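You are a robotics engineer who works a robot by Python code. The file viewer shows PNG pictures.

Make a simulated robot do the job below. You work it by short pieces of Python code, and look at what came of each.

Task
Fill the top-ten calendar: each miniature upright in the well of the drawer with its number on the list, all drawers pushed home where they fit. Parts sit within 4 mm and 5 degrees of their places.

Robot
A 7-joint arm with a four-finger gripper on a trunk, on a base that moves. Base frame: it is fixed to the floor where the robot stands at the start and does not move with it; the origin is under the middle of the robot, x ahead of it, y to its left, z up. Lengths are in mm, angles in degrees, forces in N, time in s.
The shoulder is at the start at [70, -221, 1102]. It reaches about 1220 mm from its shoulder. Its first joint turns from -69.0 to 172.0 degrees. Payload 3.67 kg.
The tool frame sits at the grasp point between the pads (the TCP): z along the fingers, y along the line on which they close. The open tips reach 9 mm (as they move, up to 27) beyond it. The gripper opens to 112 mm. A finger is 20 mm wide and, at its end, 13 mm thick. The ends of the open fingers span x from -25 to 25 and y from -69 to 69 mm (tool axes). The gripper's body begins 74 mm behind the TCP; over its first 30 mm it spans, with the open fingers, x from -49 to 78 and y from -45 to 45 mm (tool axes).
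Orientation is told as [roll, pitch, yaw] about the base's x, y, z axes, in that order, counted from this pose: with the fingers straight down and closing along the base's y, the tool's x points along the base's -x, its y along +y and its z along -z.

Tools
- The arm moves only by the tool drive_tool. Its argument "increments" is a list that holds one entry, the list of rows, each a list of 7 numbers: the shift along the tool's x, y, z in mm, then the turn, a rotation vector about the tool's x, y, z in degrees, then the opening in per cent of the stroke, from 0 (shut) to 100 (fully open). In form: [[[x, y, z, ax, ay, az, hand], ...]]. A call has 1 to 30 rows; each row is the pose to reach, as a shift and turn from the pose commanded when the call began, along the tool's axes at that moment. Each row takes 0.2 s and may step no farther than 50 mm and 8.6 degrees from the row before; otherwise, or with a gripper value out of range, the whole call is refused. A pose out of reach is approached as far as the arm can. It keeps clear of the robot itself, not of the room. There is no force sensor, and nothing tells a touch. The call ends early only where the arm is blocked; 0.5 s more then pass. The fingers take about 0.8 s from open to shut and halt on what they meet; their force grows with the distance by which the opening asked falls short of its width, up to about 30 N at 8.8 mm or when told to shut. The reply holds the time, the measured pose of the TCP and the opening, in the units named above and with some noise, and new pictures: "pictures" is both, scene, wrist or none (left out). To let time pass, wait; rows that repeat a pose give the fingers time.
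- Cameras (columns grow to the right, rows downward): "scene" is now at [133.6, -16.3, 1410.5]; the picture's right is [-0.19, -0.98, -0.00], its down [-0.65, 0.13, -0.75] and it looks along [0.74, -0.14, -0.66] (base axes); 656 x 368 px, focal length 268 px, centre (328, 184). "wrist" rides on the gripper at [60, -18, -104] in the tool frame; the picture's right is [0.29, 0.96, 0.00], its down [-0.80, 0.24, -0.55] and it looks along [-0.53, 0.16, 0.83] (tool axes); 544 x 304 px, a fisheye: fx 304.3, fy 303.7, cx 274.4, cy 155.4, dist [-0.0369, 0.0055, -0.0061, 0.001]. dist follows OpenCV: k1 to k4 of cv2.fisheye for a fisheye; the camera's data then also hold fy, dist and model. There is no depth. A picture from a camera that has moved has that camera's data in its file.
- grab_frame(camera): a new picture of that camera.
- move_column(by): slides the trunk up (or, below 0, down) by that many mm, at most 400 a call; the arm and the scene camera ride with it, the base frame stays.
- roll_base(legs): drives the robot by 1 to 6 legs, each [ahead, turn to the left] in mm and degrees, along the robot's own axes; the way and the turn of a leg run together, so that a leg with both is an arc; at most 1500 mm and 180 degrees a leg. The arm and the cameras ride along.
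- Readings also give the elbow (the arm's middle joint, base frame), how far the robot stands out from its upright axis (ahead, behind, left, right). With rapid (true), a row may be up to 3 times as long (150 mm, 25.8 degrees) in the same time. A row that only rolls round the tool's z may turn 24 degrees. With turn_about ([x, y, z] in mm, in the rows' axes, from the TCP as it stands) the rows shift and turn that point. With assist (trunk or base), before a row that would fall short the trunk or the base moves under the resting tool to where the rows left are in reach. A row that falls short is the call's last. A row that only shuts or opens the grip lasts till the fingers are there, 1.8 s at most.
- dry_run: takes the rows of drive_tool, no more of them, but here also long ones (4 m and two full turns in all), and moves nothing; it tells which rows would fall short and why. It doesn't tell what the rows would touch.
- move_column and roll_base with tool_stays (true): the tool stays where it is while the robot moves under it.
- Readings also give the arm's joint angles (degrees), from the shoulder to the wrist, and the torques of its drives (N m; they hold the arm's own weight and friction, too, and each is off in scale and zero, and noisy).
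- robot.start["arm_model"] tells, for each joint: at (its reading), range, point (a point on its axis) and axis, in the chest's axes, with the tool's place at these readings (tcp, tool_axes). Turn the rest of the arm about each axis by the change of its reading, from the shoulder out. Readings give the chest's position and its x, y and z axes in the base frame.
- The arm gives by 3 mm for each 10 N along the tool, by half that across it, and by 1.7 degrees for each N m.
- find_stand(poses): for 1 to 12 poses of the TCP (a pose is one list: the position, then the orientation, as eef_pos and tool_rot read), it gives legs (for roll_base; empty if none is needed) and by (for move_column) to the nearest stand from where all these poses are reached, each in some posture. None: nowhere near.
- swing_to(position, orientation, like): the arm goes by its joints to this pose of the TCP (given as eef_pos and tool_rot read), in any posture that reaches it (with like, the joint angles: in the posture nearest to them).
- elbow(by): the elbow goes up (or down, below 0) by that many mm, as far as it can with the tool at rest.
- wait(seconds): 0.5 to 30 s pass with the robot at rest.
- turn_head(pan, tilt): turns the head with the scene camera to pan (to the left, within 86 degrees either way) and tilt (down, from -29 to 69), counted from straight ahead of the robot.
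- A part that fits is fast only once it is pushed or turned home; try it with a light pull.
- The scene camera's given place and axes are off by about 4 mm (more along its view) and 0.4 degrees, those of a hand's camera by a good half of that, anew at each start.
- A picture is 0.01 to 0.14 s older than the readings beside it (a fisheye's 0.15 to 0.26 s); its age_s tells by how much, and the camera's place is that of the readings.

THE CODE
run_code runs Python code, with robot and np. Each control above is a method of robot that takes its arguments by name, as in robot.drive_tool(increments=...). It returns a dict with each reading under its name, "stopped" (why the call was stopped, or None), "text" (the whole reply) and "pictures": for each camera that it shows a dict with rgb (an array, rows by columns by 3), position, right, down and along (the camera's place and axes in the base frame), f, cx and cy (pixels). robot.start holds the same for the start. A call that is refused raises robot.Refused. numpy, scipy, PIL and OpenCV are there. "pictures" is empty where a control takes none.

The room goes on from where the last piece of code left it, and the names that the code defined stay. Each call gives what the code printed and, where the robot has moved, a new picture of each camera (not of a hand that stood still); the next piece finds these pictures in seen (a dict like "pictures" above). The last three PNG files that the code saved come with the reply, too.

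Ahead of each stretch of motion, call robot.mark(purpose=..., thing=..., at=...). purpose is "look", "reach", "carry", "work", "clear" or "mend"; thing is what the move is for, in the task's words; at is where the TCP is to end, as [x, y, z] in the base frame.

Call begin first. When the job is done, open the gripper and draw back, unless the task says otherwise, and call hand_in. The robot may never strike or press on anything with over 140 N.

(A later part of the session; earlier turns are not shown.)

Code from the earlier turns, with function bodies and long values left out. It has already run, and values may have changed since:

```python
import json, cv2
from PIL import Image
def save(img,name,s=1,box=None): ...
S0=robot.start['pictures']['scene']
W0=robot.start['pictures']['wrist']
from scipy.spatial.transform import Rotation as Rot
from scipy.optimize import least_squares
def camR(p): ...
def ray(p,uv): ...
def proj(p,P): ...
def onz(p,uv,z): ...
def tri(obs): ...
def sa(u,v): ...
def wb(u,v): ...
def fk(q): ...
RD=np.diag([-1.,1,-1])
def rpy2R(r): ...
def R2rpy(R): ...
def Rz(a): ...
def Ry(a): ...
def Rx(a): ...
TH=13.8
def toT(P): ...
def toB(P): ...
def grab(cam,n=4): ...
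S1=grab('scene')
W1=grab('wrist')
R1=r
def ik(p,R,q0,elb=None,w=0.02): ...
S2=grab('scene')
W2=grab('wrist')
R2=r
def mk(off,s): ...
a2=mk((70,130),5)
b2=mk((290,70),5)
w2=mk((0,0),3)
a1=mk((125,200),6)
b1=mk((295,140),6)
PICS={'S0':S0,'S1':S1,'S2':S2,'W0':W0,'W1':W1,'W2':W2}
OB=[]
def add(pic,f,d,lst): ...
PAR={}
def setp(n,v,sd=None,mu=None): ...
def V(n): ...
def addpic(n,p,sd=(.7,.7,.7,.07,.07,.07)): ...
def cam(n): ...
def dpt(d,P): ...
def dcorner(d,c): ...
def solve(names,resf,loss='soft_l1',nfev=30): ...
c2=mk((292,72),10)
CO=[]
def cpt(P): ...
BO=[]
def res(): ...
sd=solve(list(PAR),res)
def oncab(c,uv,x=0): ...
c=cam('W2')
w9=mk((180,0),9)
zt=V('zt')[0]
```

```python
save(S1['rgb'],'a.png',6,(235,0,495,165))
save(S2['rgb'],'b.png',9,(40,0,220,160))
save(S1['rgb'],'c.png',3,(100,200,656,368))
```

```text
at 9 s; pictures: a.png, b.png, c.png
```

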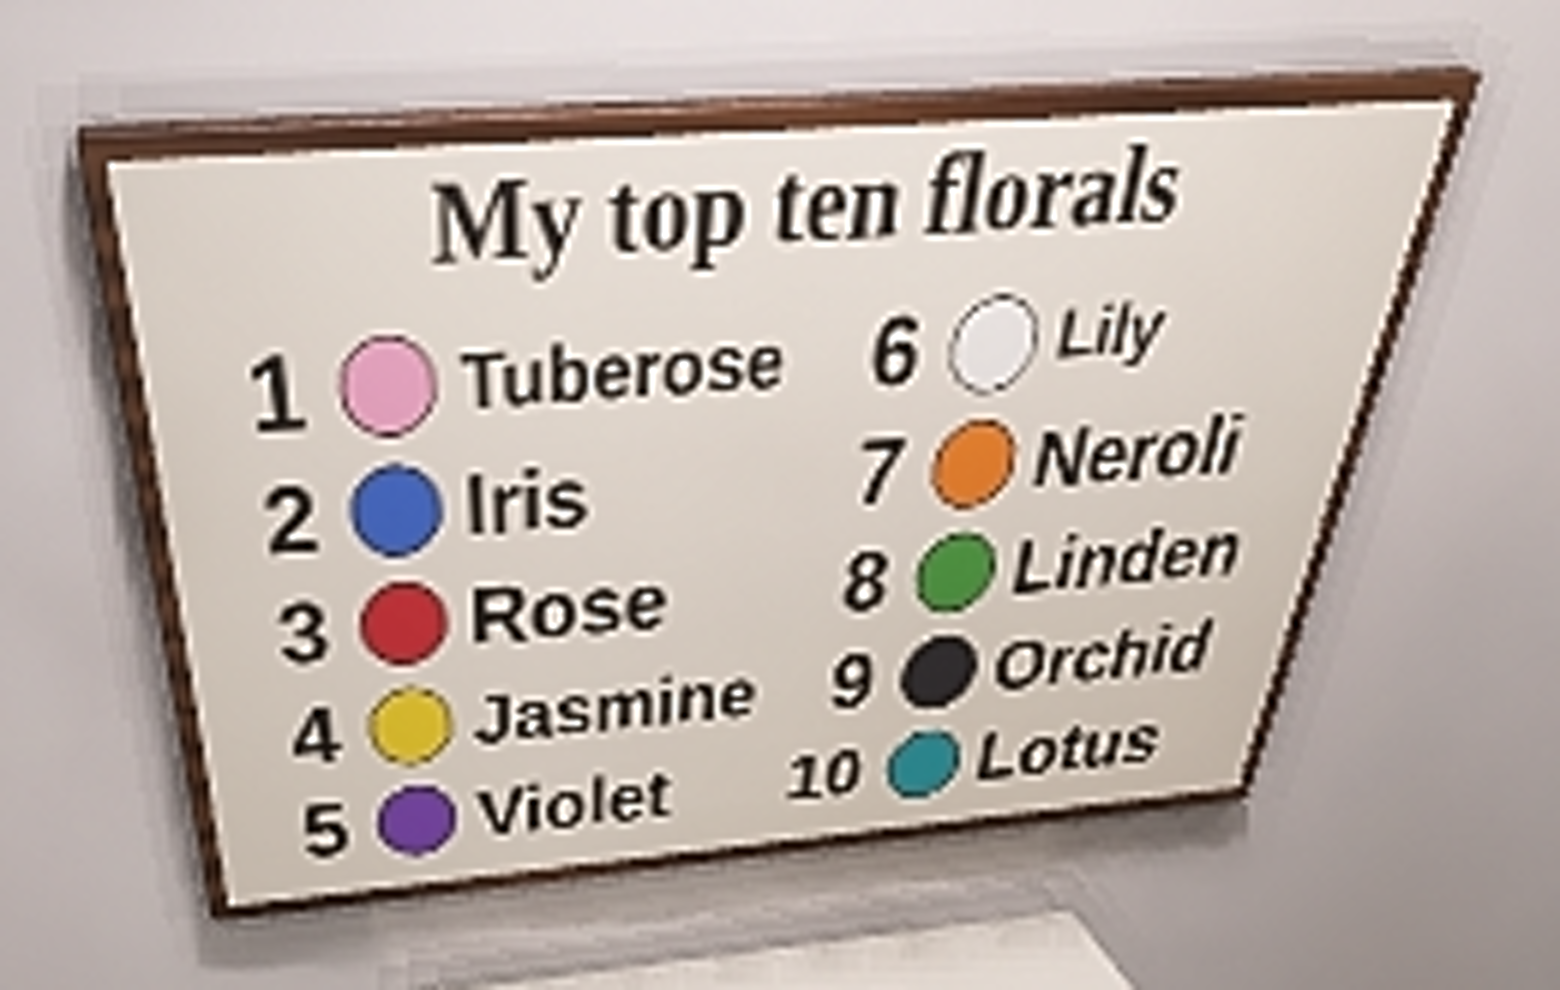

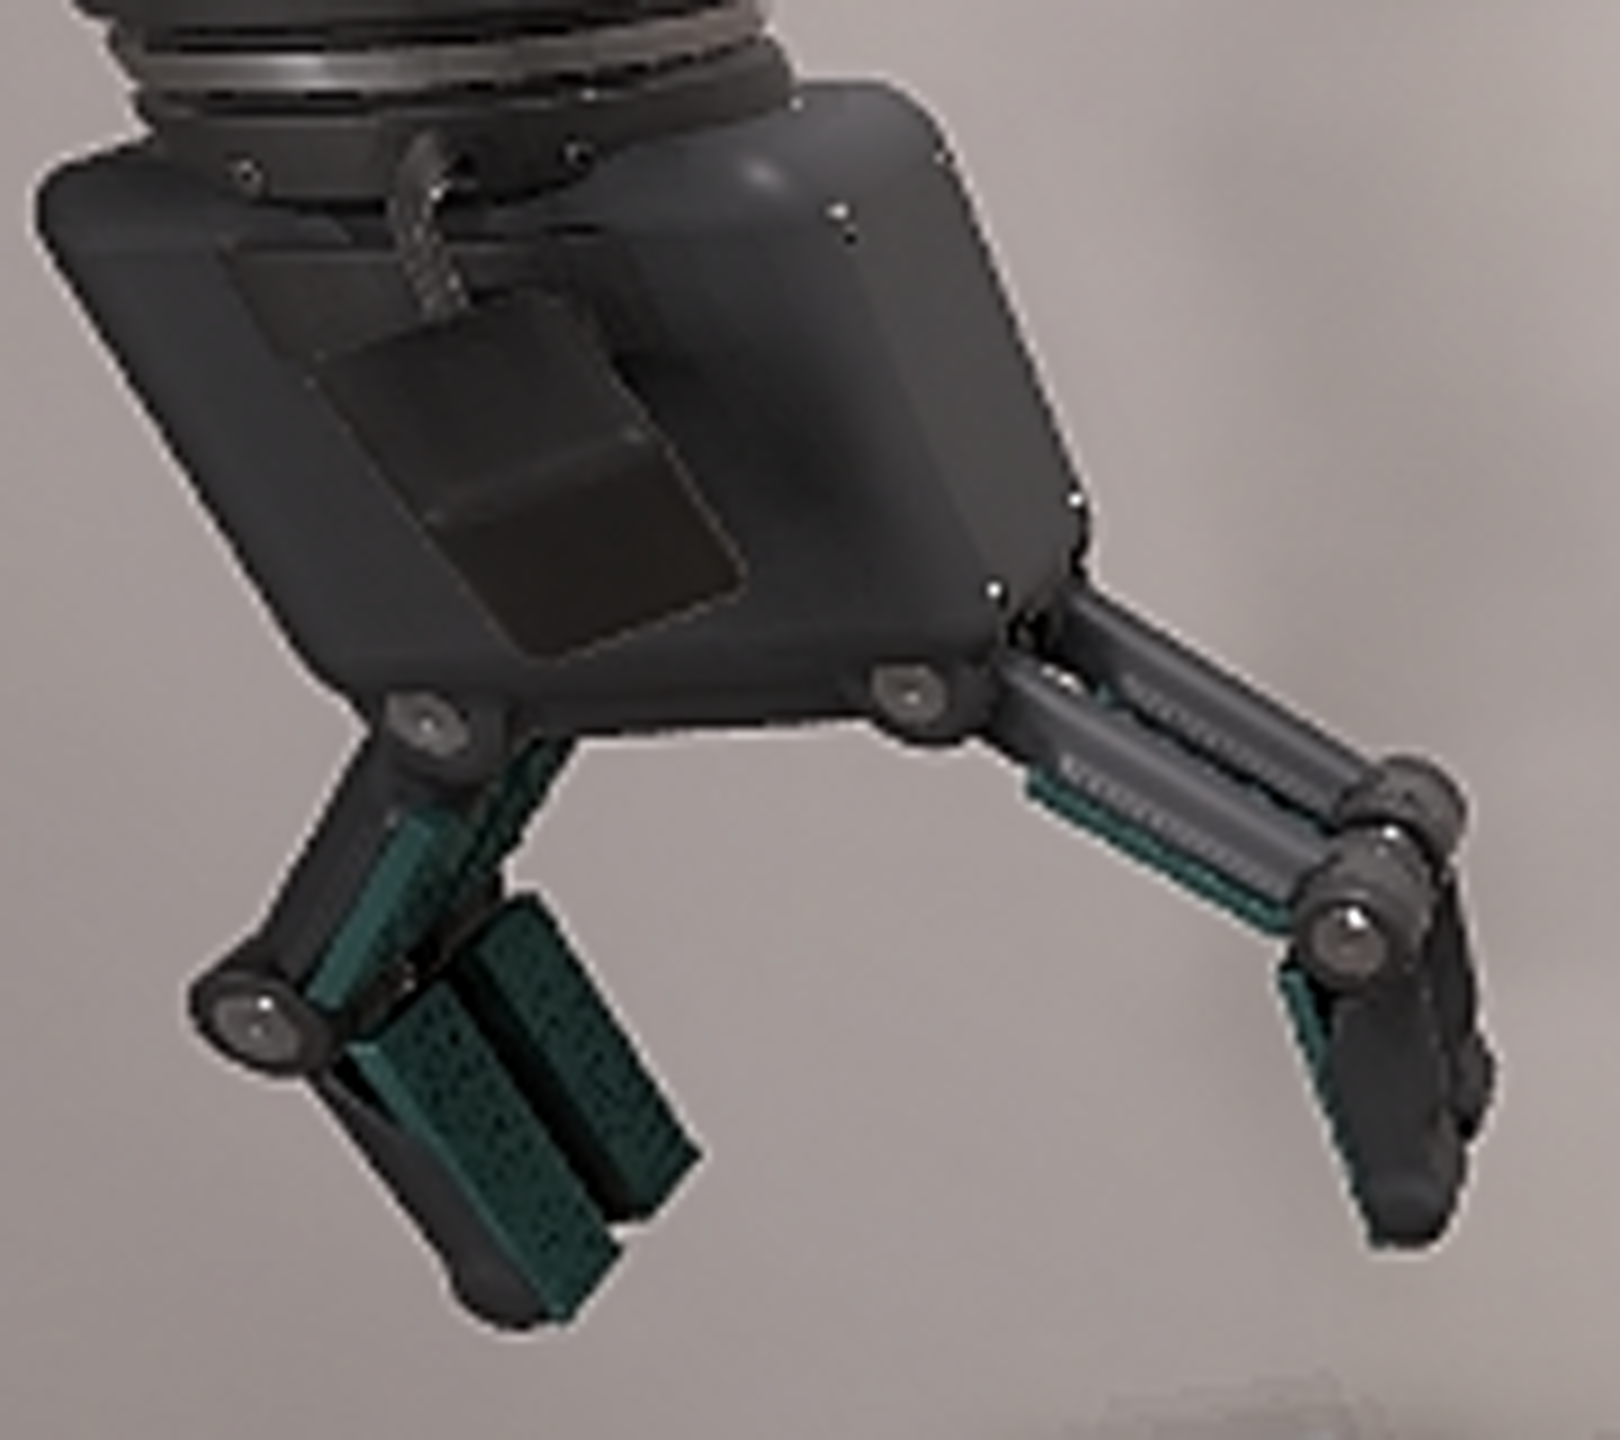

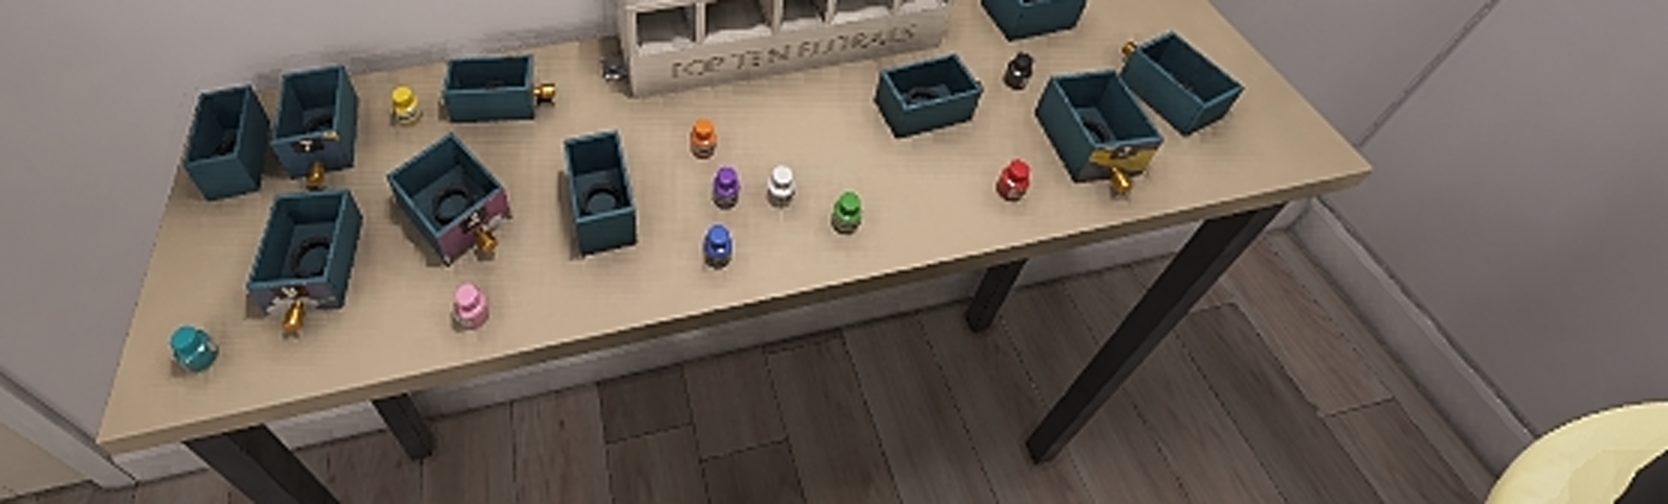

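```python
g9=mk((40,0),9); f6=mk((235,0),6); c0=mk((250,0),6); c3=mk((100,200),3)
def toolpose(r): return toT(r['eef_pos']),Rz(-TH)@rpy2R(r['tool_rot'])
tp,tR=toolpose(R2)
cS,cW=cam('S2'),cam('W2')
print('wrist cam in tool',(cW['position']-tp)@tR)
for n,a,b in [('tip25',(565,1322),(1243,366)),('tip5',(625,1245),(1184,468)),('tip-5',(652,1215),(1152,522)),('tip-25',(703,1157),(1100,608)),('top25',(372,1048),(1385,570)),('top5',(435,980),(1298,672)),('top-5',(478,935),(1255,722)),('top-25',(538,897),(1175,815)),('kn+',(258,1022),(1457,588)),('base+',(425,722),(1358,848)),('kn-',(1347,935),(168,247)),('base-',(910,693),(408,712)),('tip25-',(1372,1245),(463,142))]:
    X,e=tri([(cS,g9(*a)),(cW,w2(*b))]); print(n,(X-tp)@tR,e)
for n,a,b in [('BL',(228,905),(143,692)),('TL',(108,162),(53,55)),('BR',(1240,790),(900,542))]:
    print(n,tri([(cam('S1'),f6(*a)),(cam('S0'),c0(*b))]))
for uv in [(135,483),(600,402),(900,332),(1300,228),(1490,500)]: print(onz(cam('S1'),c3(*uv),0))
def onx(c,uv,x,ax=0):
    o,d=ray(c,uv); return o+d*(x-o[ax])/d[ax]
for uv in [(35,200),(310,675),(905,100),(1085,520),(75,5),(770,30),(740,575),(545,660)]:
    o,d=ray(cS,g9(*uv)); o=(o-tp)@tR; d=d@tR; print(uv,[o+d*(x-o[0])/d[0] for x in (25,0,-25)])
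```

```text
wrist cam in tool [  60.21  -18.84 -104.25]
tip25 [23.01 57.85 10.76] [array([-0.5, -0.1]), array([-1.1, -0.2])]
tip5 [ 4.05 56.24  9.23] [array([-0.6, -0. ]), array([-1.3, -0.2])]
tip-5 [-8.14 57.6  11.04] [array([-0.4, -0. ]), array([-0.8, -0.1])]
tip-25 [-29.1  58.5  12.4] [array([-0.4,  0. ]), array([-0.9, -0.1])]
top25 [ 20.5   61.23 -33.36] [array([-1.2, -0.5]), array([-2.7, -1.5])]
top5 [  3.58  59.13 -34.68] [array([-0.5, -0.2]), array([-1. , -0.5])]
top-5 [ -2.5   54.41 -38.34] [array([-0.6, -0.2]), array([-1.4, -0.7])]
top-25 [-28.94  60.34 -32.99] [array([-0.9, -0.3]), array([-1.8, -0.7])]
kn+ [ 24.15  69.15 -39.38] [array([-0.4, -0.2]), array([-0.9, -0.6])]
base+ [ 24.02  28.98 -76.9 ] [array([-0.7, -0.5]), array([-2. , -2.3])]
kn- [ 25.29 -70.31 -40.29] [array([ 0.1, -0.1]), array([ 0.4, -0.3])]
base- [ 24.27 -28.76 -77.18] [array([ 0.2, -0.8]), array([ 4. , -4.7])]
tip25- [ 23.85 -57.84   9.65] [array([ 0.3, -0.3]), array([ 1.4, -0.7])]
BL (array([ 844.97, -197.1 , 1044.4 ]), [array([-0.2, -0.2]), array([0.1, 0.2])])
TL (array([ 844.53, -197.7 , 1305.93]), [array([-0. , -0.1]), array([0. , 0.1])])
BR (array([ 842.32, -639.27, 1045.85]), [array([-0.3, -0.2]), array([0.3, 0.1])])
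[835.36 519.4    0.  ]
[ 803.97 -185.56    0.  ]
[ 809.13 -707.69    0.  ]
[  836.06 -1536.01     0.  ]
[  395.45 -1474.42     0.  ]
(35, 200) [array([  25.  ,   35.68, -133.98]), array([   0.  ,   51.37, -130.  ]), array([ -25.  ,   67.06, -126.02])]
(310, 675) [array([ 25.  ,  37.4 , -83.01]), array([  0.  ,  53.22, -75.39]), array([-25.  ,  69.03, -67.78])]
(905, 100) [array([  25.  ,  -55.56, -140.8 ]), array([   0.  ,  -46.38, -137.31]), array([ -25.  ,  -37.2 , -133.82])]
(1085, 520) [array([ 25.  , -57.18, -96.04]), array([  0.  , -48.12, -89.35]), array([-25.  , -39.05, -82.66])]
(75, 5) [array([  25.  ,   21.06, -151.41]), array([   0.  ,   35.72, -148.67]), array([ -25.  ,   50.37, -145.94])]
(770, 30) [array([  25.  ,  -44.71, -147.66]), array([   0.  ,  -34.75, -144.66]), array([ -25.  ,  -24.8 , -141.66])]
(740, 575) [array([ 25.  , -15.49, -91.81]), array([  0.  ,  -3.45, -84.82]), array([-25.  ,   8.59, -77.84])]
(545, 660) [array([ 25.  ,  10.94, -83.16]), array([  0.  ,  24.87, -75.55]), array([-25.  ,  38.8 , -67.95])]
at 9 s; pictures: none, as the robot has not moved
```

```python
print(W1['position']-W2['position'],S1['position']-S2['position'],W1['along']-W2['along'],W1['right']-W2['right'],S1['along']-S2['along'])
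for p,rr in [(W0,robot.start),(W1,R1),(W2,R2)]:
    R=rpy2R(rr['tool_rot']); print((p['position']-rr['eef_pos'])@R,(R.T@camR(p)).T.round(4).tolist())
from scipy.ndimage import map_coordinates, gaussian_filter
def ext(w): return -28+np.sqrt(55**2-(w/2-15.5)**2)
CAMT=np.array([60,-18,-104.]); CAMRT=RD.T@Rx(0.1)@camR(W0)
def box(x,y,z): return np.array([[a,b,c] for a in x for b in y for c in z],float)
def gmask(c,tp,tR,w,extra=()):
    m=np.zeros(c['rgb'].shape[:2],np.uint8); e=ext(w); parts=[]
    for s in (1,-1):
        for xs in ((5,25),(-25,-5)):
            parts.append(np.vstack([box(xs,(s*w/2,s*(w/2+15)),(e,)),box(xs,(s*w/2,s*(w/2+23)),(e-58,e-40))]))
            parts.append(np.vstack([box(xs,(s*(w/2+1),s*(w/2+23)),(e-58,e-42)),box(xs,(s*17,s*39),(-77,-68))]))
    parts.append(box((-30,27),(-45,45),(-74,-90)))
    for P in parts+list(extra):
        PP=np.vstack([P]+[P*t+P[i]*(1-t) for t in (.33,.66) for i in range(len(P))])
        uv=proj(c,PP@tR.T+tp); cv2.fillConvexPoly(m,cv2.convexHull(np.clip(uv,-2000,2000).round().astype(np.int32)),1)
    return cv2.dilate(m,np.ones((5,5),np.uint8))>0
def toolfromcam(p):
    R=Rz(-TH)@camR(p)@CAMRT.T; return toT(p['position'])-R@CAMT,R
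MASK={}
def addw(n,p,w,extra=()):
    addpic(n,p,(.4,.4,.4,.05,.05,.05)); p['w']=w; tp,tR=toolfromcam(p); MASK[n]=gmask(cam(n),tp,tR,w,extra)
for n in ('W0','W1','W2'): addw(n,PICS[n],112)
setp('wall',[2.6,4.0],[.5,.7])
ONT=set('ABCDEFGHIJ'); BONT=set(b[1:] for b in PAR if b[0]=='b' and b!='bh')
def hitbox(o,P,ctr,R,half):
    o=(o-ctr)@R; d=(P-ctr)@R-o
    with np.errstate(divide='ignore',invalid='ignore'):
        t1=(-half-o)/d; t2=(half-o)/d
    tn=np.minimum(t1,t2).max(1); tf=np.maximum(t1,t2).min(1); return (tn<tf)&(tf>0),tn
def occl(o,P,skip=None,behind=False):
    bad=np.zeros(len(P),bool)
    for d in ONT:
        if d==skip: continue
        w,h=V('s'+d); hit,t=hitbox(o,P,dpt(d,[0,0,h/2]),Rz(V('d'+d)[2]),np.array([39,w/2+2,h/2+2])); bad|=hit&((t<1)|behind)
    for b in BONT:
        if b==skip: continue
        hit,t=hitbox(o,P,np.array([*V('b'+b),V('zt')[0]+16]),np.eye(3),np.array([12,12,17.])); bad|=hit&((t<1)|behind)
    if skip!='cab':
        hit,t=hitbox(o,P,cpt(V('cs')*[.5,-.5,.5]),Rz(V('cab')[2]),V('cs')/2); bad|=hit&(t<1)
    return bad
def edgefind(n,c,P,Tn,out,chan,sign,rng=2.5,thr=6):
    "P points, Tn tangents, out: a 3D direction that marks the positive side; returns ok, uv, normal"
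    p=PICS[n]
    if '_f' not in p: p['_f']=gaussian_filter(p['rgb'].astype(float),(.5,.5,0))
    uv=proj(c,P); t=proj(c,P+Tn*.1)-uv; t/=np.linalg.norm(t,axis=1)[:,None]+1e-12; nn=np.stack([-t[:,1],t[:,0]],1)
    nn*=np.sign(((proj(c,P+out*.1)-uv)*nn).sum(1))[:,None]
    s=np.arange(-rng-.5,rng+.51,.25); H,W=p['rgb'].shape[:2]; ims=p['_f']@np.array(chan).T if chan is not None else p['_f']
    if ims.ndim==2: ims=ims[...,None]
    pr=0
    for k in (-1,0,1):
        q=uv[:,None]+nn[:,None]*s[None,:,None]+k*t[:,None]
        pr=pr+np.stack([map_coordinates(ims[...,j],[q[...,1],q[...,0]],order=1,mode='nearest') for j in range(ims.shape[2])],-1)/3
    g=pr[:,4:]-pr[:,:-4]; g=g[...,0]*sign if sign else np.linalg.norm(g,axis=-1); ss=s[2:-2]; i=g.argmax(1); gm=g.max(1)
    ok=(i>0)&(i<len(ss)-1)&(gm>thr)&(uv[:,0]>4)&(uv[:,0]<W-5)&(uv[:,1]>4)&(uv[:,1]<H-5)
    wg=np.clip(g-.6*gm[:,None],0,None)*(np.abs(ss[None]-ss[i][:,None])<1.3); off=(wg*ss).sum(1)/(wg.sum(1)+1e-9)
    if n in MASK: ok&=~MASK[n][np.clip(uv[:,1].round().astype(int),0,H-1),np.clip(uv[:,0].round().astype(int),0,W-1)]
    return ok,uv+nn*off[:,None],nn
def dloc(d,K):
    "K rows: (fx, fy, fz, inner)"
    w,h=V('s'+d); L=V('L')[0]; t,tf=V('wall'); K=np.asarray(K)
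    x0=-L/2+K[:,3]*t; x1=L/2-K[:,3]*tf
    return np.stack([x0+(K[:,0]+1)/2*(x1-x0),K[:,1]*(w/2-K[:,3]*t),K[:,2]*h],1)
EDG={}
def dedges(n,d,rng=2.5,frame=None):
    c=cam(n); w,h=V('s'+d)
    if frame is None: R=Rz(V('d'+d)[2]); org=dpt(d,[0,0,0])
    else: org,R=frame
    o=(c['position']-org)@R; L=V('L')[0]; fish=c.get('model')=='fisheye'
    vis={(0,1):o[0]>L/2,(0,-1):o[0]<-L/2,(1,1):o[1]>w/2,(1,-1):o[1]<-w/2}; f=np.linspace(-.85,.85,12); out=[]
    def run(K,T,O,chan,sign,sil):
        K=np.array(K,float); P=dloc(d,K)@R.T+org
        ok,uv,nn=edgefind(n,c,P,R@T,R@O,chan,sign,rng)
        ok&=~occl(c['position'],P,d,sil)
        out.append((K[ok],uv[ok],nn[ok]))
    I=np.eye(3)
    for (ax,s),v in vis.items():
        mkK=lambda z,inn:[[s,a,z,inn] if ax==0 else [a,s,z,inn] for a in f]
        graze=abs(o[ax]*s-(L/2 if ax==0 else w/2))/o[2]*h*c['f']/np.linalg.norm(o)
        if not v: run(mkK(1,0),I[1-ax],I[ax]*s,[1,-.3,0],1,True)
        elif (ax,s)!=(0,1):
            if fish and graze>3: run(mkK(1,0),I[1-ax],I[ax]*s,[0,.5,.5],-1,False)
            if graze>1.5: run(mkK(0,0),I[1-ax],I[ax]*s,[1,-.3,0],1,True)
        if fish: run(mkK(1,1),I[1-ax],I[ax]*s,[0,.5,.5],1,False)
    for sx in (1,-1):
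        for sy in (1,-1):
            if vis[(0,sx)]!=vis[(1,sy)] and not(sx==1 and vis[(0,1)]):
                run([[sx,sy,z,0] for z in np.linspace(.2,.85,6)],I[2],I[1]*sy if vis[(0,sx)] else I[0]*sx,[1,-.3,0],1,True)
    K,uv,nn=[np.concatenate(x) for x in zip(*out)]
    if len(K)>=5: EDG[(n,d)]=(K,uv,nn)
    else: EDG.pop((n,d),None)
    return len(K)
def eres(cs,keys=None):
    e=[]
    for (n,d),(K,uv,nn) in EDG.items():
        if keys is None or (n,d) in keys: e.append(((proj(cs[n],dpt(d,dloc(d,K)))-uv)*nn).sum(1)/.5)
    return e
def drawl(im,c,P,s,off,col):
    uv=(proj(c,P)-off+.5)*s-.5; cv2.polylines(im,[(np.clip(uv,-1e4,1e4)*16).astype(np.int32)],False,col,1,cv2.LINE_AA,4)
def seg(a,b): return np.linspace(a,b,8)
def circ(r,z,n=25): a=np.linspace(0,2*np.pi,n); return np.stack([r*np.cos(a),r*np.sin(a),z+0*a],1)
def dlines(d):
    ls=[]; cs=[(1,1),(1,-1),(-1,-1),(-1,1)]
    for i in range(4):
        a,b=cs[i],cs[(i+1)%4]
        for z,inn in ((1,0),(1,1),(0,0)): ls.append(dloc(d,seg([*a,z,inn],[*b,z,inn])))
        ls.append(dloc(d,seg([*a,0,0],[*a,1,0])))
    return ls+[circ(12.5,9)]
def blines(): return [circ(7.7,V('bh')[0]),circ(11,0),circ(11,19)]
def overlay(n,name,s=3,bx=None,more=(),flip=False,base=True):
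    c=cam(n); im=c['rgb']; bx=bx or (0,0,im.shape[1],im.shape[0]); off=np.array(bx[:2])
    im=cv2.resize(im[bx[1]:bx[3],bx[0]:bx[2]],None,fx=s,fy=s,interpolation=cv2.INTER_CUBIC)
    if base:
      for d in ONT:
        for l in dlines(d): drawl(im,c,dpt(d,l),s,off,(255,60,60))
      for b in BONT:
        for l in blines(): drawl(im,c,l+[*V('b'+b),V('zt')[0]],s,off,(255,0,255))
    for l in more: drawl(im,c,l,s,off,(0,255,0))
    Image.fromarray(im[::-1,::-1] if flip else im).save(name)
res0=res
def resall():
    cs={n:cam(n) for n in PICS}
    return np.concatenate([res0()*.5]+eres(cs))
for it in range(2):
    for n in PICS: print(n,[dedges(n,d,2.) for d in sorted(ONT)])
    sd=solve(list(PAR),resall,nfev=6)
print(np.std(np.concatenate(eres({n:cam(n) for n in PICS})))*.5)
for n in PAR: print(n,V(n),sd[n])
overlay('W2','a.png',4,(0,0,400,220))
```

```text
[ -0.1   2.4 199.6] [  0.    0.3 199.5] [-0.  0. -0.] [-0. -0. -0.] [0. 0. 0.]
[  59.1   -16.98 -102.27] [[0.2886, 0.9574, -0.0028], [-0.7967, 0.2385, -0.5553], [-0.531, 0.1625, 0.8316]]
[  60.22  -17.14 -102.01] [[0.2875, 0.9578, -0.0001], [-0.7983, 0.2395, -0.5526], [-0.5292, 0.159, 0.8335]]
[  60.27  -17.63 -103.81] [[0.2875, 0.9578, -0.0002], [-0.7982, 0.2395, -0.5527], [-0.5293, 0.1591, 0.8334]]
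S0 [60, 36, 38, 39, 57, 60, 60, 60, 30, 47]
S1 [60, 42, 41, 42, 42, 60, 60, 60, 37, 55]
S2 [56, 39, 32, 40, 41, 60, 60, 55, 30, 45]
W0 [116, 76, 79, 102, 62, 0, 32, 18, 7, 0]
W1 [122, 89, 64, 53, 106, 25, 42, 8, 0, 0]
W2 [113, 93, 95, 93, 52, 54, 0, 0, 0, 0]
S0 [60, 30, 38, 38, 57, 60, 60, 57, 30, 47]
S1 [60, 42, 42, 42, 42, 60, 60, 60, 37, 57]
S2 [54, 39, 32, 40, 41, 60, 60, 55, 30, 46]
W0 [108, 76, 83, 102, 62, 0, 33, 18, 7, 0]
W1 [123, 90, 65, 59, 107, 24, 42, 8, 0, 0]
W2 [107, 93, 94, 90, 54, 54, 0, 0, 0, 0]
0.3861984655245842
mS [-3.61 -2.23  0.72 -0.27 -0.14 -0.24] [1.84 1.89 2.57 0.09 0.12 0.11]
mW [-1.45 -1.55 -0.51 -0.3  -0.28 -0.08] [1.5  1.56 2.34 0.08 0.09 0.13]
zt [820.57] [2.35]
L [73.82] [0.17]
pS0 [-0.14 -0.27  0.07  0.   -0.01  0.02] [0.6  0.61 0.52 0.05 0.05 0.04]
pS1 [-0.13 -0.03  0.08 -0.01  0.   -0.04] [0.55 0.58 0.48 0.05 0.05 0.04]
pS2 [ 0.07  0.18 -0.14 -0.    0.    0.  ] [0.54 0.58 0.49 0.05 0.05 0.04]
pW0 [-0.01 -0.18 -0.01  0.04 -0.03  0.03] [0.35 0.35 0.35 0.04 0.04 0.04]
pW1 [-0.08 -0.09 -0.19  0.03 -0.02 -0.01] [0.32 0.33 0.32 0.04 0.04 0.03]
pW2 [ 0.03  0.21  0.19 -0.09  0.04 -0.03] [0.32 0.34 0.35 0.04 0.04 0.04]
dA [763.55  73.05   2.81] [1.7  1.51 0.21]
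sA [39.44 50.11] [0.14 0.24]
dB [771.49   3.24 181.64] [1.74 1.54 0.21]
sB [49.19 49.76] [0.17 0.34]
dC [650.95  -3.54 173.44] [1.74 1.49 0.21]
sC [54.47 41.45] [0.17 0.37]
dD [ 675.54 -107.11  212.86] [1.83 1.55 0.21]
sD [59.57 41.81] [0.18 0.32]
dE [ 779.37 -143.54  -97.84] [1.89 1.63 0.27]
sE [39.67 41.36] [0.24 0.27]
dF [ 653.59 -224.44    1.69] [1.98 1.64 0.26]
sF [44.28 49.47] [0.21 0.32]
dG [ 692.36 -522.29  -85.99] [2.52 2.06 0.37]
sG [44.06 41.08] [0.33 0.32]
dH [ 782.26 -677.6   -87.61] [2.88 2.39 0.49]
sH [54.61 49.52] [0.48 0.37]
dI [ 630.62 -648.02  176.29] [2.81 2.32 0.54]
sI [59.58 49.28] [0.72 0.53]
dJ [ 659.47 -752.39   13.65] [3.02 2.52 0.53]
sJ [50.17 41.61] [0.83 0.5 ]
cab [ 760.66 -267.76    0.48] [2.56 1.87 0.36]
cs [ 82.24 306.8  170.07] [1.96 1.73 1.17]
bteal [596.07  67.57] [1.84 1.62]
bpink [ 586.68 -121.39] [2.22 1.78]
byellow [779.94 -66.86] [2.1 1.7]
borange [ 693.17 -317.78] [2.37 2.1 ]
bviolet [ 643.97 -326.35] [2.75 2.16]
bwhite [ 635.6  -369.84] [2.79 2.24]
bblue [ 595.47 -306.78] [2.45 2.03]
bgreen [ 601.59 -413.93] [2.67 2.25]
bred [ 602.21 -558.9 ] [2.98 2.66]
bblack [ 707.54 -623.24] [3.49 3.03]
bh [30.93] [1.]
wall [3.03 3.83] [0.05 0.1 ]
at 9 s; pictures: a.png
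```

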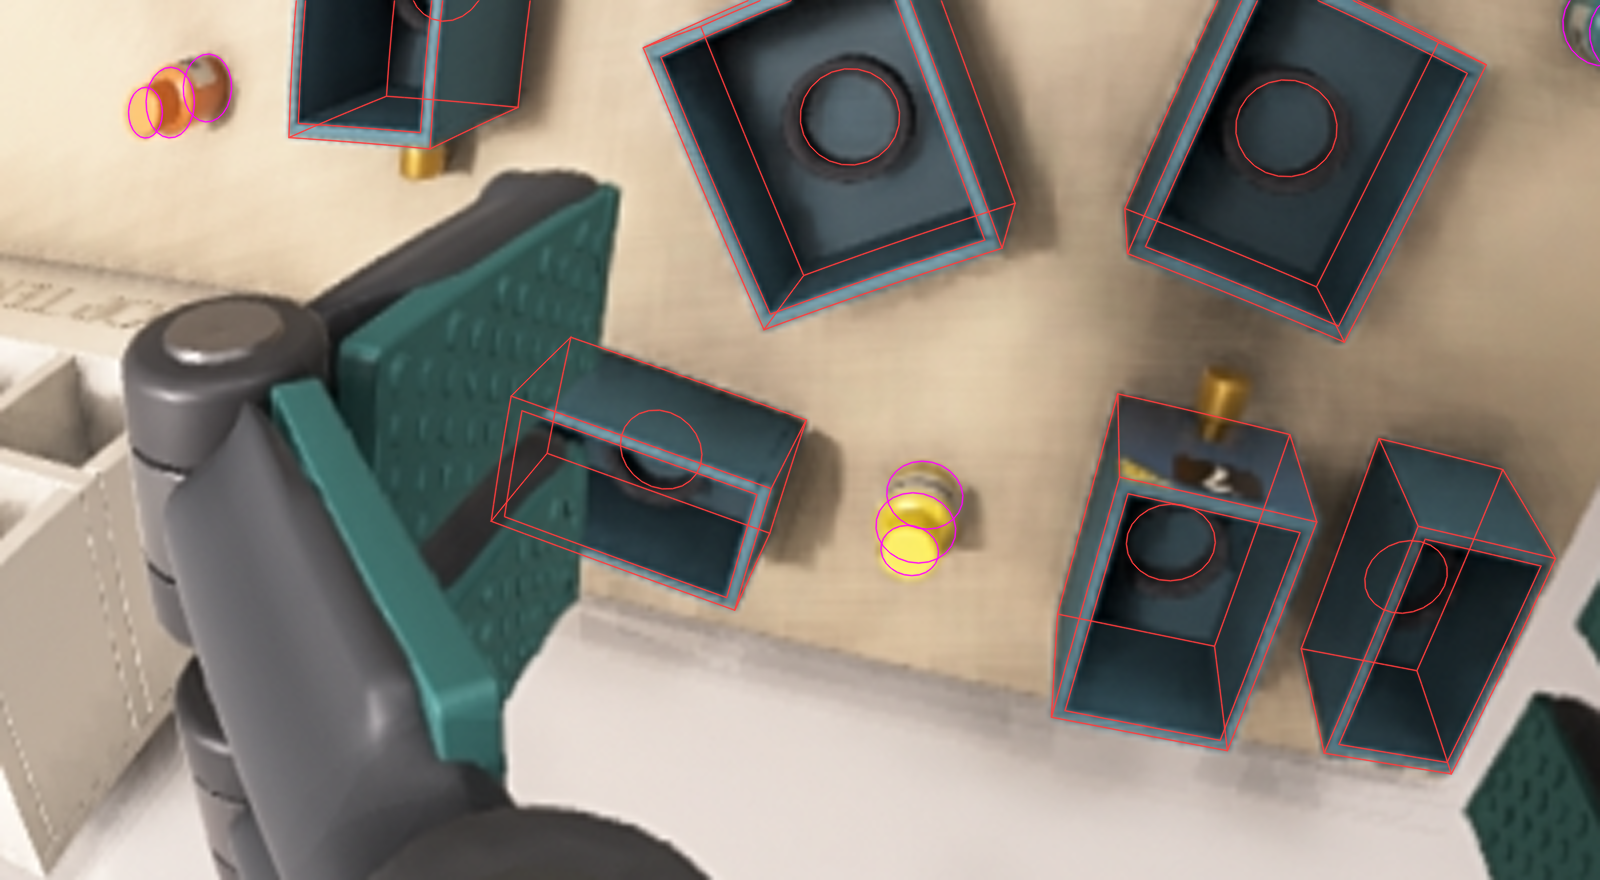

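```python
def s2R(s): return Rz(s[3])@Ry(s[4])@Rx(s[5])@RD
def R2s(R,yaw):
    e=Rot.from_matrix(R@RD.T).as_euler('xyz',degrees=True); return np.array([yaw+(e[2]-yaw+180)%360-180,e[1],e[0]])
CT=[]  # camera-in-tool samples
def logct(p,rr):
    R=rpy2R(rr['tool_rot']); CT.append(((p['position']-rr['eef_pos'])@R,R.T@camR(p)))
    global CAMT,CAMRT
    CAMT=(np.sum([c[0] for c in CT],0)+3*np.array([60,-18,-104.]))/(len(CT)+3); CAMRT=Rot.from_matrix([c[1] for c in CT]).mean().as_matrix()
for p,rr in [(W0,robot.start),(W1,R1),(W2,R2)]: logct(p,rr)
tp,tR=toolfromcam(W2)
CMD=np.array([*tp,*R2s(tR,0),112.]); ACT=CMD.copy(); BIAS=np.zeros(7); LOG=[]; LAST=R2
def plan(wps,smooth=.35):
    "wps: (state, speed mm/s)"
    pts=[CMD.copy()]; ts=[0.]
    for s,v in wps:
        s=np.array(s,float)-BIAS; a=pts[-1]
        ang=np.linalg.norm(s[3:6]-a[3:6])
        ts.append(ts[-1]+max(np.linalg.norm(s[:3]-a[:3])/v,ang/41,abs(s[6]-a[6])/140,.02)); pts.append(s)
    pts=np.array(pts); n=int(np.ceil((ts[-1]+smooth)/.2-1e-6)); k=(n*.2-smooth)/ts[-1]; ts=np.array(ts)*k
    out=[]
    for i in range(1,n+1):
        tt=i*.2-np.linspace(0,smooth,15); out.append([np.interp(tt,ts,pts[:,j]).mean() for j in range(7)])
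    out=np.array(out); out[-1]=pts[-1]; return out
def torows(S,c):
    R0=s2R(c); return [[*map(float,(s[:3]-c[:3])@R0),*map(float,Rot.from_matrix(R0.T@s2R(s)).as_rotvec(degrees=True)),float(np.clip(s[6]/1.12,0,100))] for s in S]
NW=[3]
def runS(S,n=3,keep=True,extra=()):
    global CMD,ACT,LAST,WN
    nch=int(np.ceil(len(S)/30))
    for ch in np.array_split(S,nch):
        r=robot.drive_tool(increments=[torows(ch,CMD)],pictures='none'); CMD=ch[-1].copy(); LAST=r
        if r['stopped'] or 'short' in r['text']: print('!!!',r['text']); break
    p=grab('wrist',n); logct(p,r); tp,tR=toolfromcam(p)
    ACT=np.array([*tp,*R2s(tR,CMD[3]),r['gripper_width']]); LOG.append((CMD.copy(),ACT.copy(),r))
    WN='W%d'%NW[0]; NW[0]+=1; addw(WN,p,max(r['gripper_width'],0),extra)
    print(WN,'t',r['t'],'rows',len(S),'act',ACT,'act-cmd',ACT-CMD,'\n  q',r['joint angles'],'elbow',toT(r['elbow']).round(),'trunk',r['chest position'][2])
    if r['stopped']: raise RuntimeError(r['stopped'])
    return r
def go(wps,smooth=.35,hold=0,**k):
    S=plan(wps,smooth)
    if hold: S=np.vstack([S]+[S[-1]]*hold)
    return runS(S,**k)
def dry(wps,smooth=.35):
    S=plan(wps,smooth); print(len(S),'rows')
    if len(S)>30: S=S[np.linspace(0,len(S)-1,30).round().astype(int)]
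    print(robot.dry_run(increments=[torows(S,CMD)])['text'])
def rebias():
    BIAS[:6]=(ACT-CMD)[:6]
def mark(purpose,thing,at): robot.mark(purpose=purpose,thing=thing,at=[float(x) for x in toB(at[:3]).round(1)])
def ZT(): return V('zt')[0]
def st(xy,tipz,yaw,w,wref=None,pitch=0,roll=0): return np.array([xy[0],xy[1],ZT()+tipz+ext(w if wref is None else wref),yaw,pitch,roll,w])
print(CMD)
wp=[(st(V('byellow'),70,-4,28),180)]
dry(wp)
mark('reach','Jasmine miniature (yellow)',st(V('byellow'),24,-4,28))
r=go(wp); print(r['text'])
overlay(WN,'a.png',3)
```

```text
[ 672.03  -42.35 1021.6    -1.32   -0.06   -0.06  112.  ]
6 rows
every row is in reach
W3 t 10.9 rows 6 act [781.27 -68.08 917.17  -3.89   0.1    0.02  27.9 ] act-cmd [ 1.33 -1.21 -0.38  0.11  0.1   0.02 -0.1 ] 
  q [153.2, -2.8, 42.0, 99.5, -18.1, -59.6, 51.6] elbow [ 482. -380. 1351.] trunk 902.0
t: 10.9
eef_pos: [775.6, 120.1, 917.2]
tool_rot: [0.0, 0.2, 10.0]
gripper_width: 27.9
joint angles: [153.2, -2.8, 42.0, 99.5, -18.1, -59.6, 51.6]
joint torques: [36.98, 9.26, 7.2, -14.2, -0.04, 0.1, 0.02]
elbow: [558.6, -253.6, 1350.6]
joints allow a turn about the tool's z of: [60.0, -260.0]
trunk travel left (down, up): [-350.0, 490.0]
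robot x, y, heading: [200.9, -161.2, 12.6]
stands out: [687.0, 280.0, 300.0, 300.0]
chest position: [204.1, -157.5, 902.0]
chest axes: [[0.9761, 0.2172, -0.0001], [-0.2172, 0.9761, 0.0001], [0.0001, -0.0001, 1.0]]
head pan, tilt: [-11.0, 41.3]
at 11 s; pictures: scene, wrist, a.png
```

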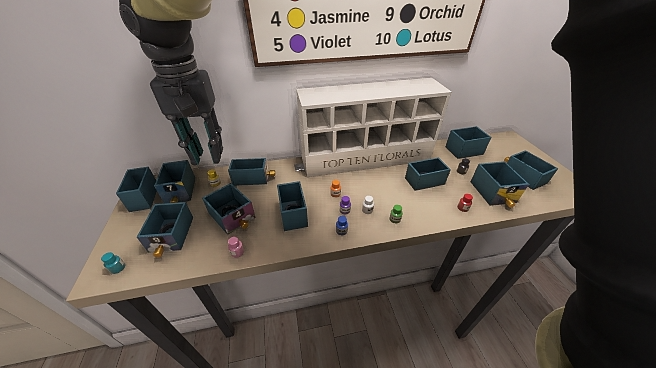

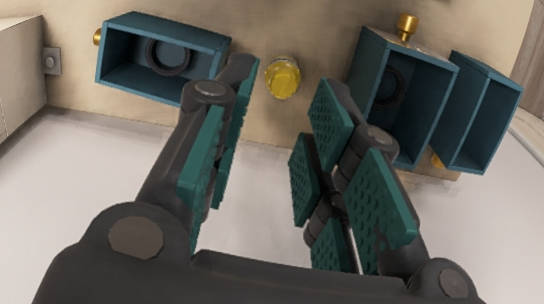

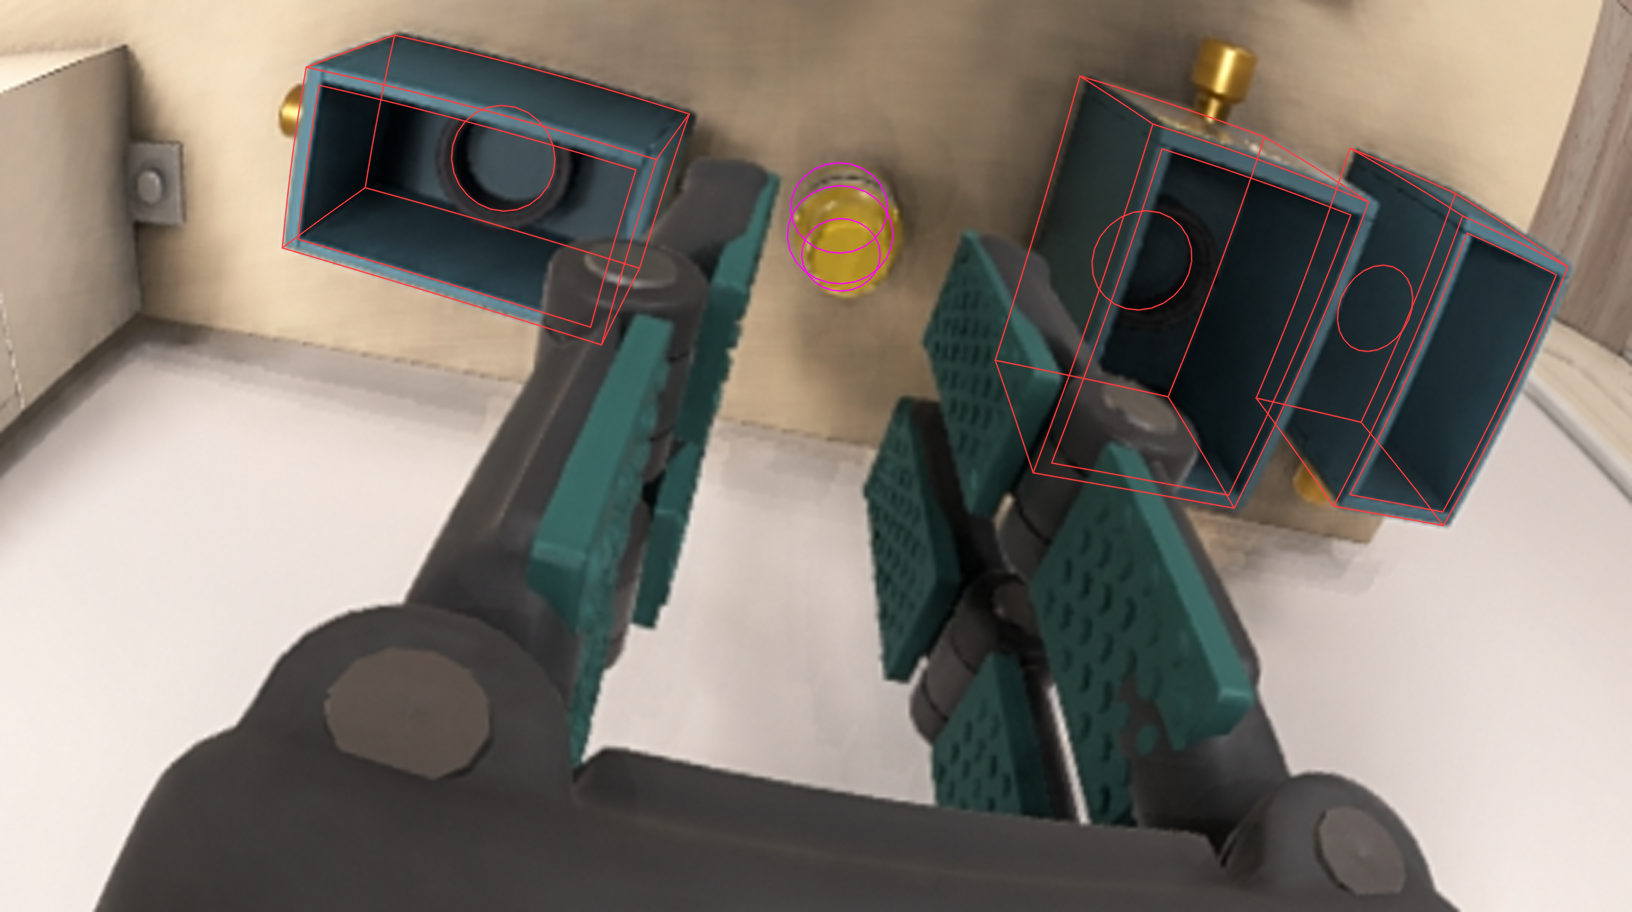

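```python
S3=grab('scene'); addpic('S3',S3)
tp,tR=toolfromcam(PICS['W3'])
def padlines(w):
    e=ext(w); ls=[]
    for s in (1,-1):
        for a,b in ((5,25),(-25,-5)):
            c=[[a,s*w/2,e],[b,s*w/2,e],[b,s*w/2,e-44],[a,s*w/2,e-44]]
            ls+=[seg(c[i],c[(i+1)%4]) for i in range(4)]
    return ls
overlay('W3','a.png',9,(195,40,375,200),more=[l@tR.T+tp for l in padlines(27.9)],base=False)
overlay('S3','b.png',8,(110,0,290,190),more=[l@tR.T+tp for l in padlines(27.9)],base=False)
tp,tR=toolfromcam(PICS['W2'])
overlay('W2','c.png',4,(60,20,490,290),more=[l@tR.T+tp for l in padlines(112)],base=False)
print(CAMT)
```

```text
[  60.07  -17.57 -103.32]
at 11 s; pictures: a.png, b.png, c.png
```

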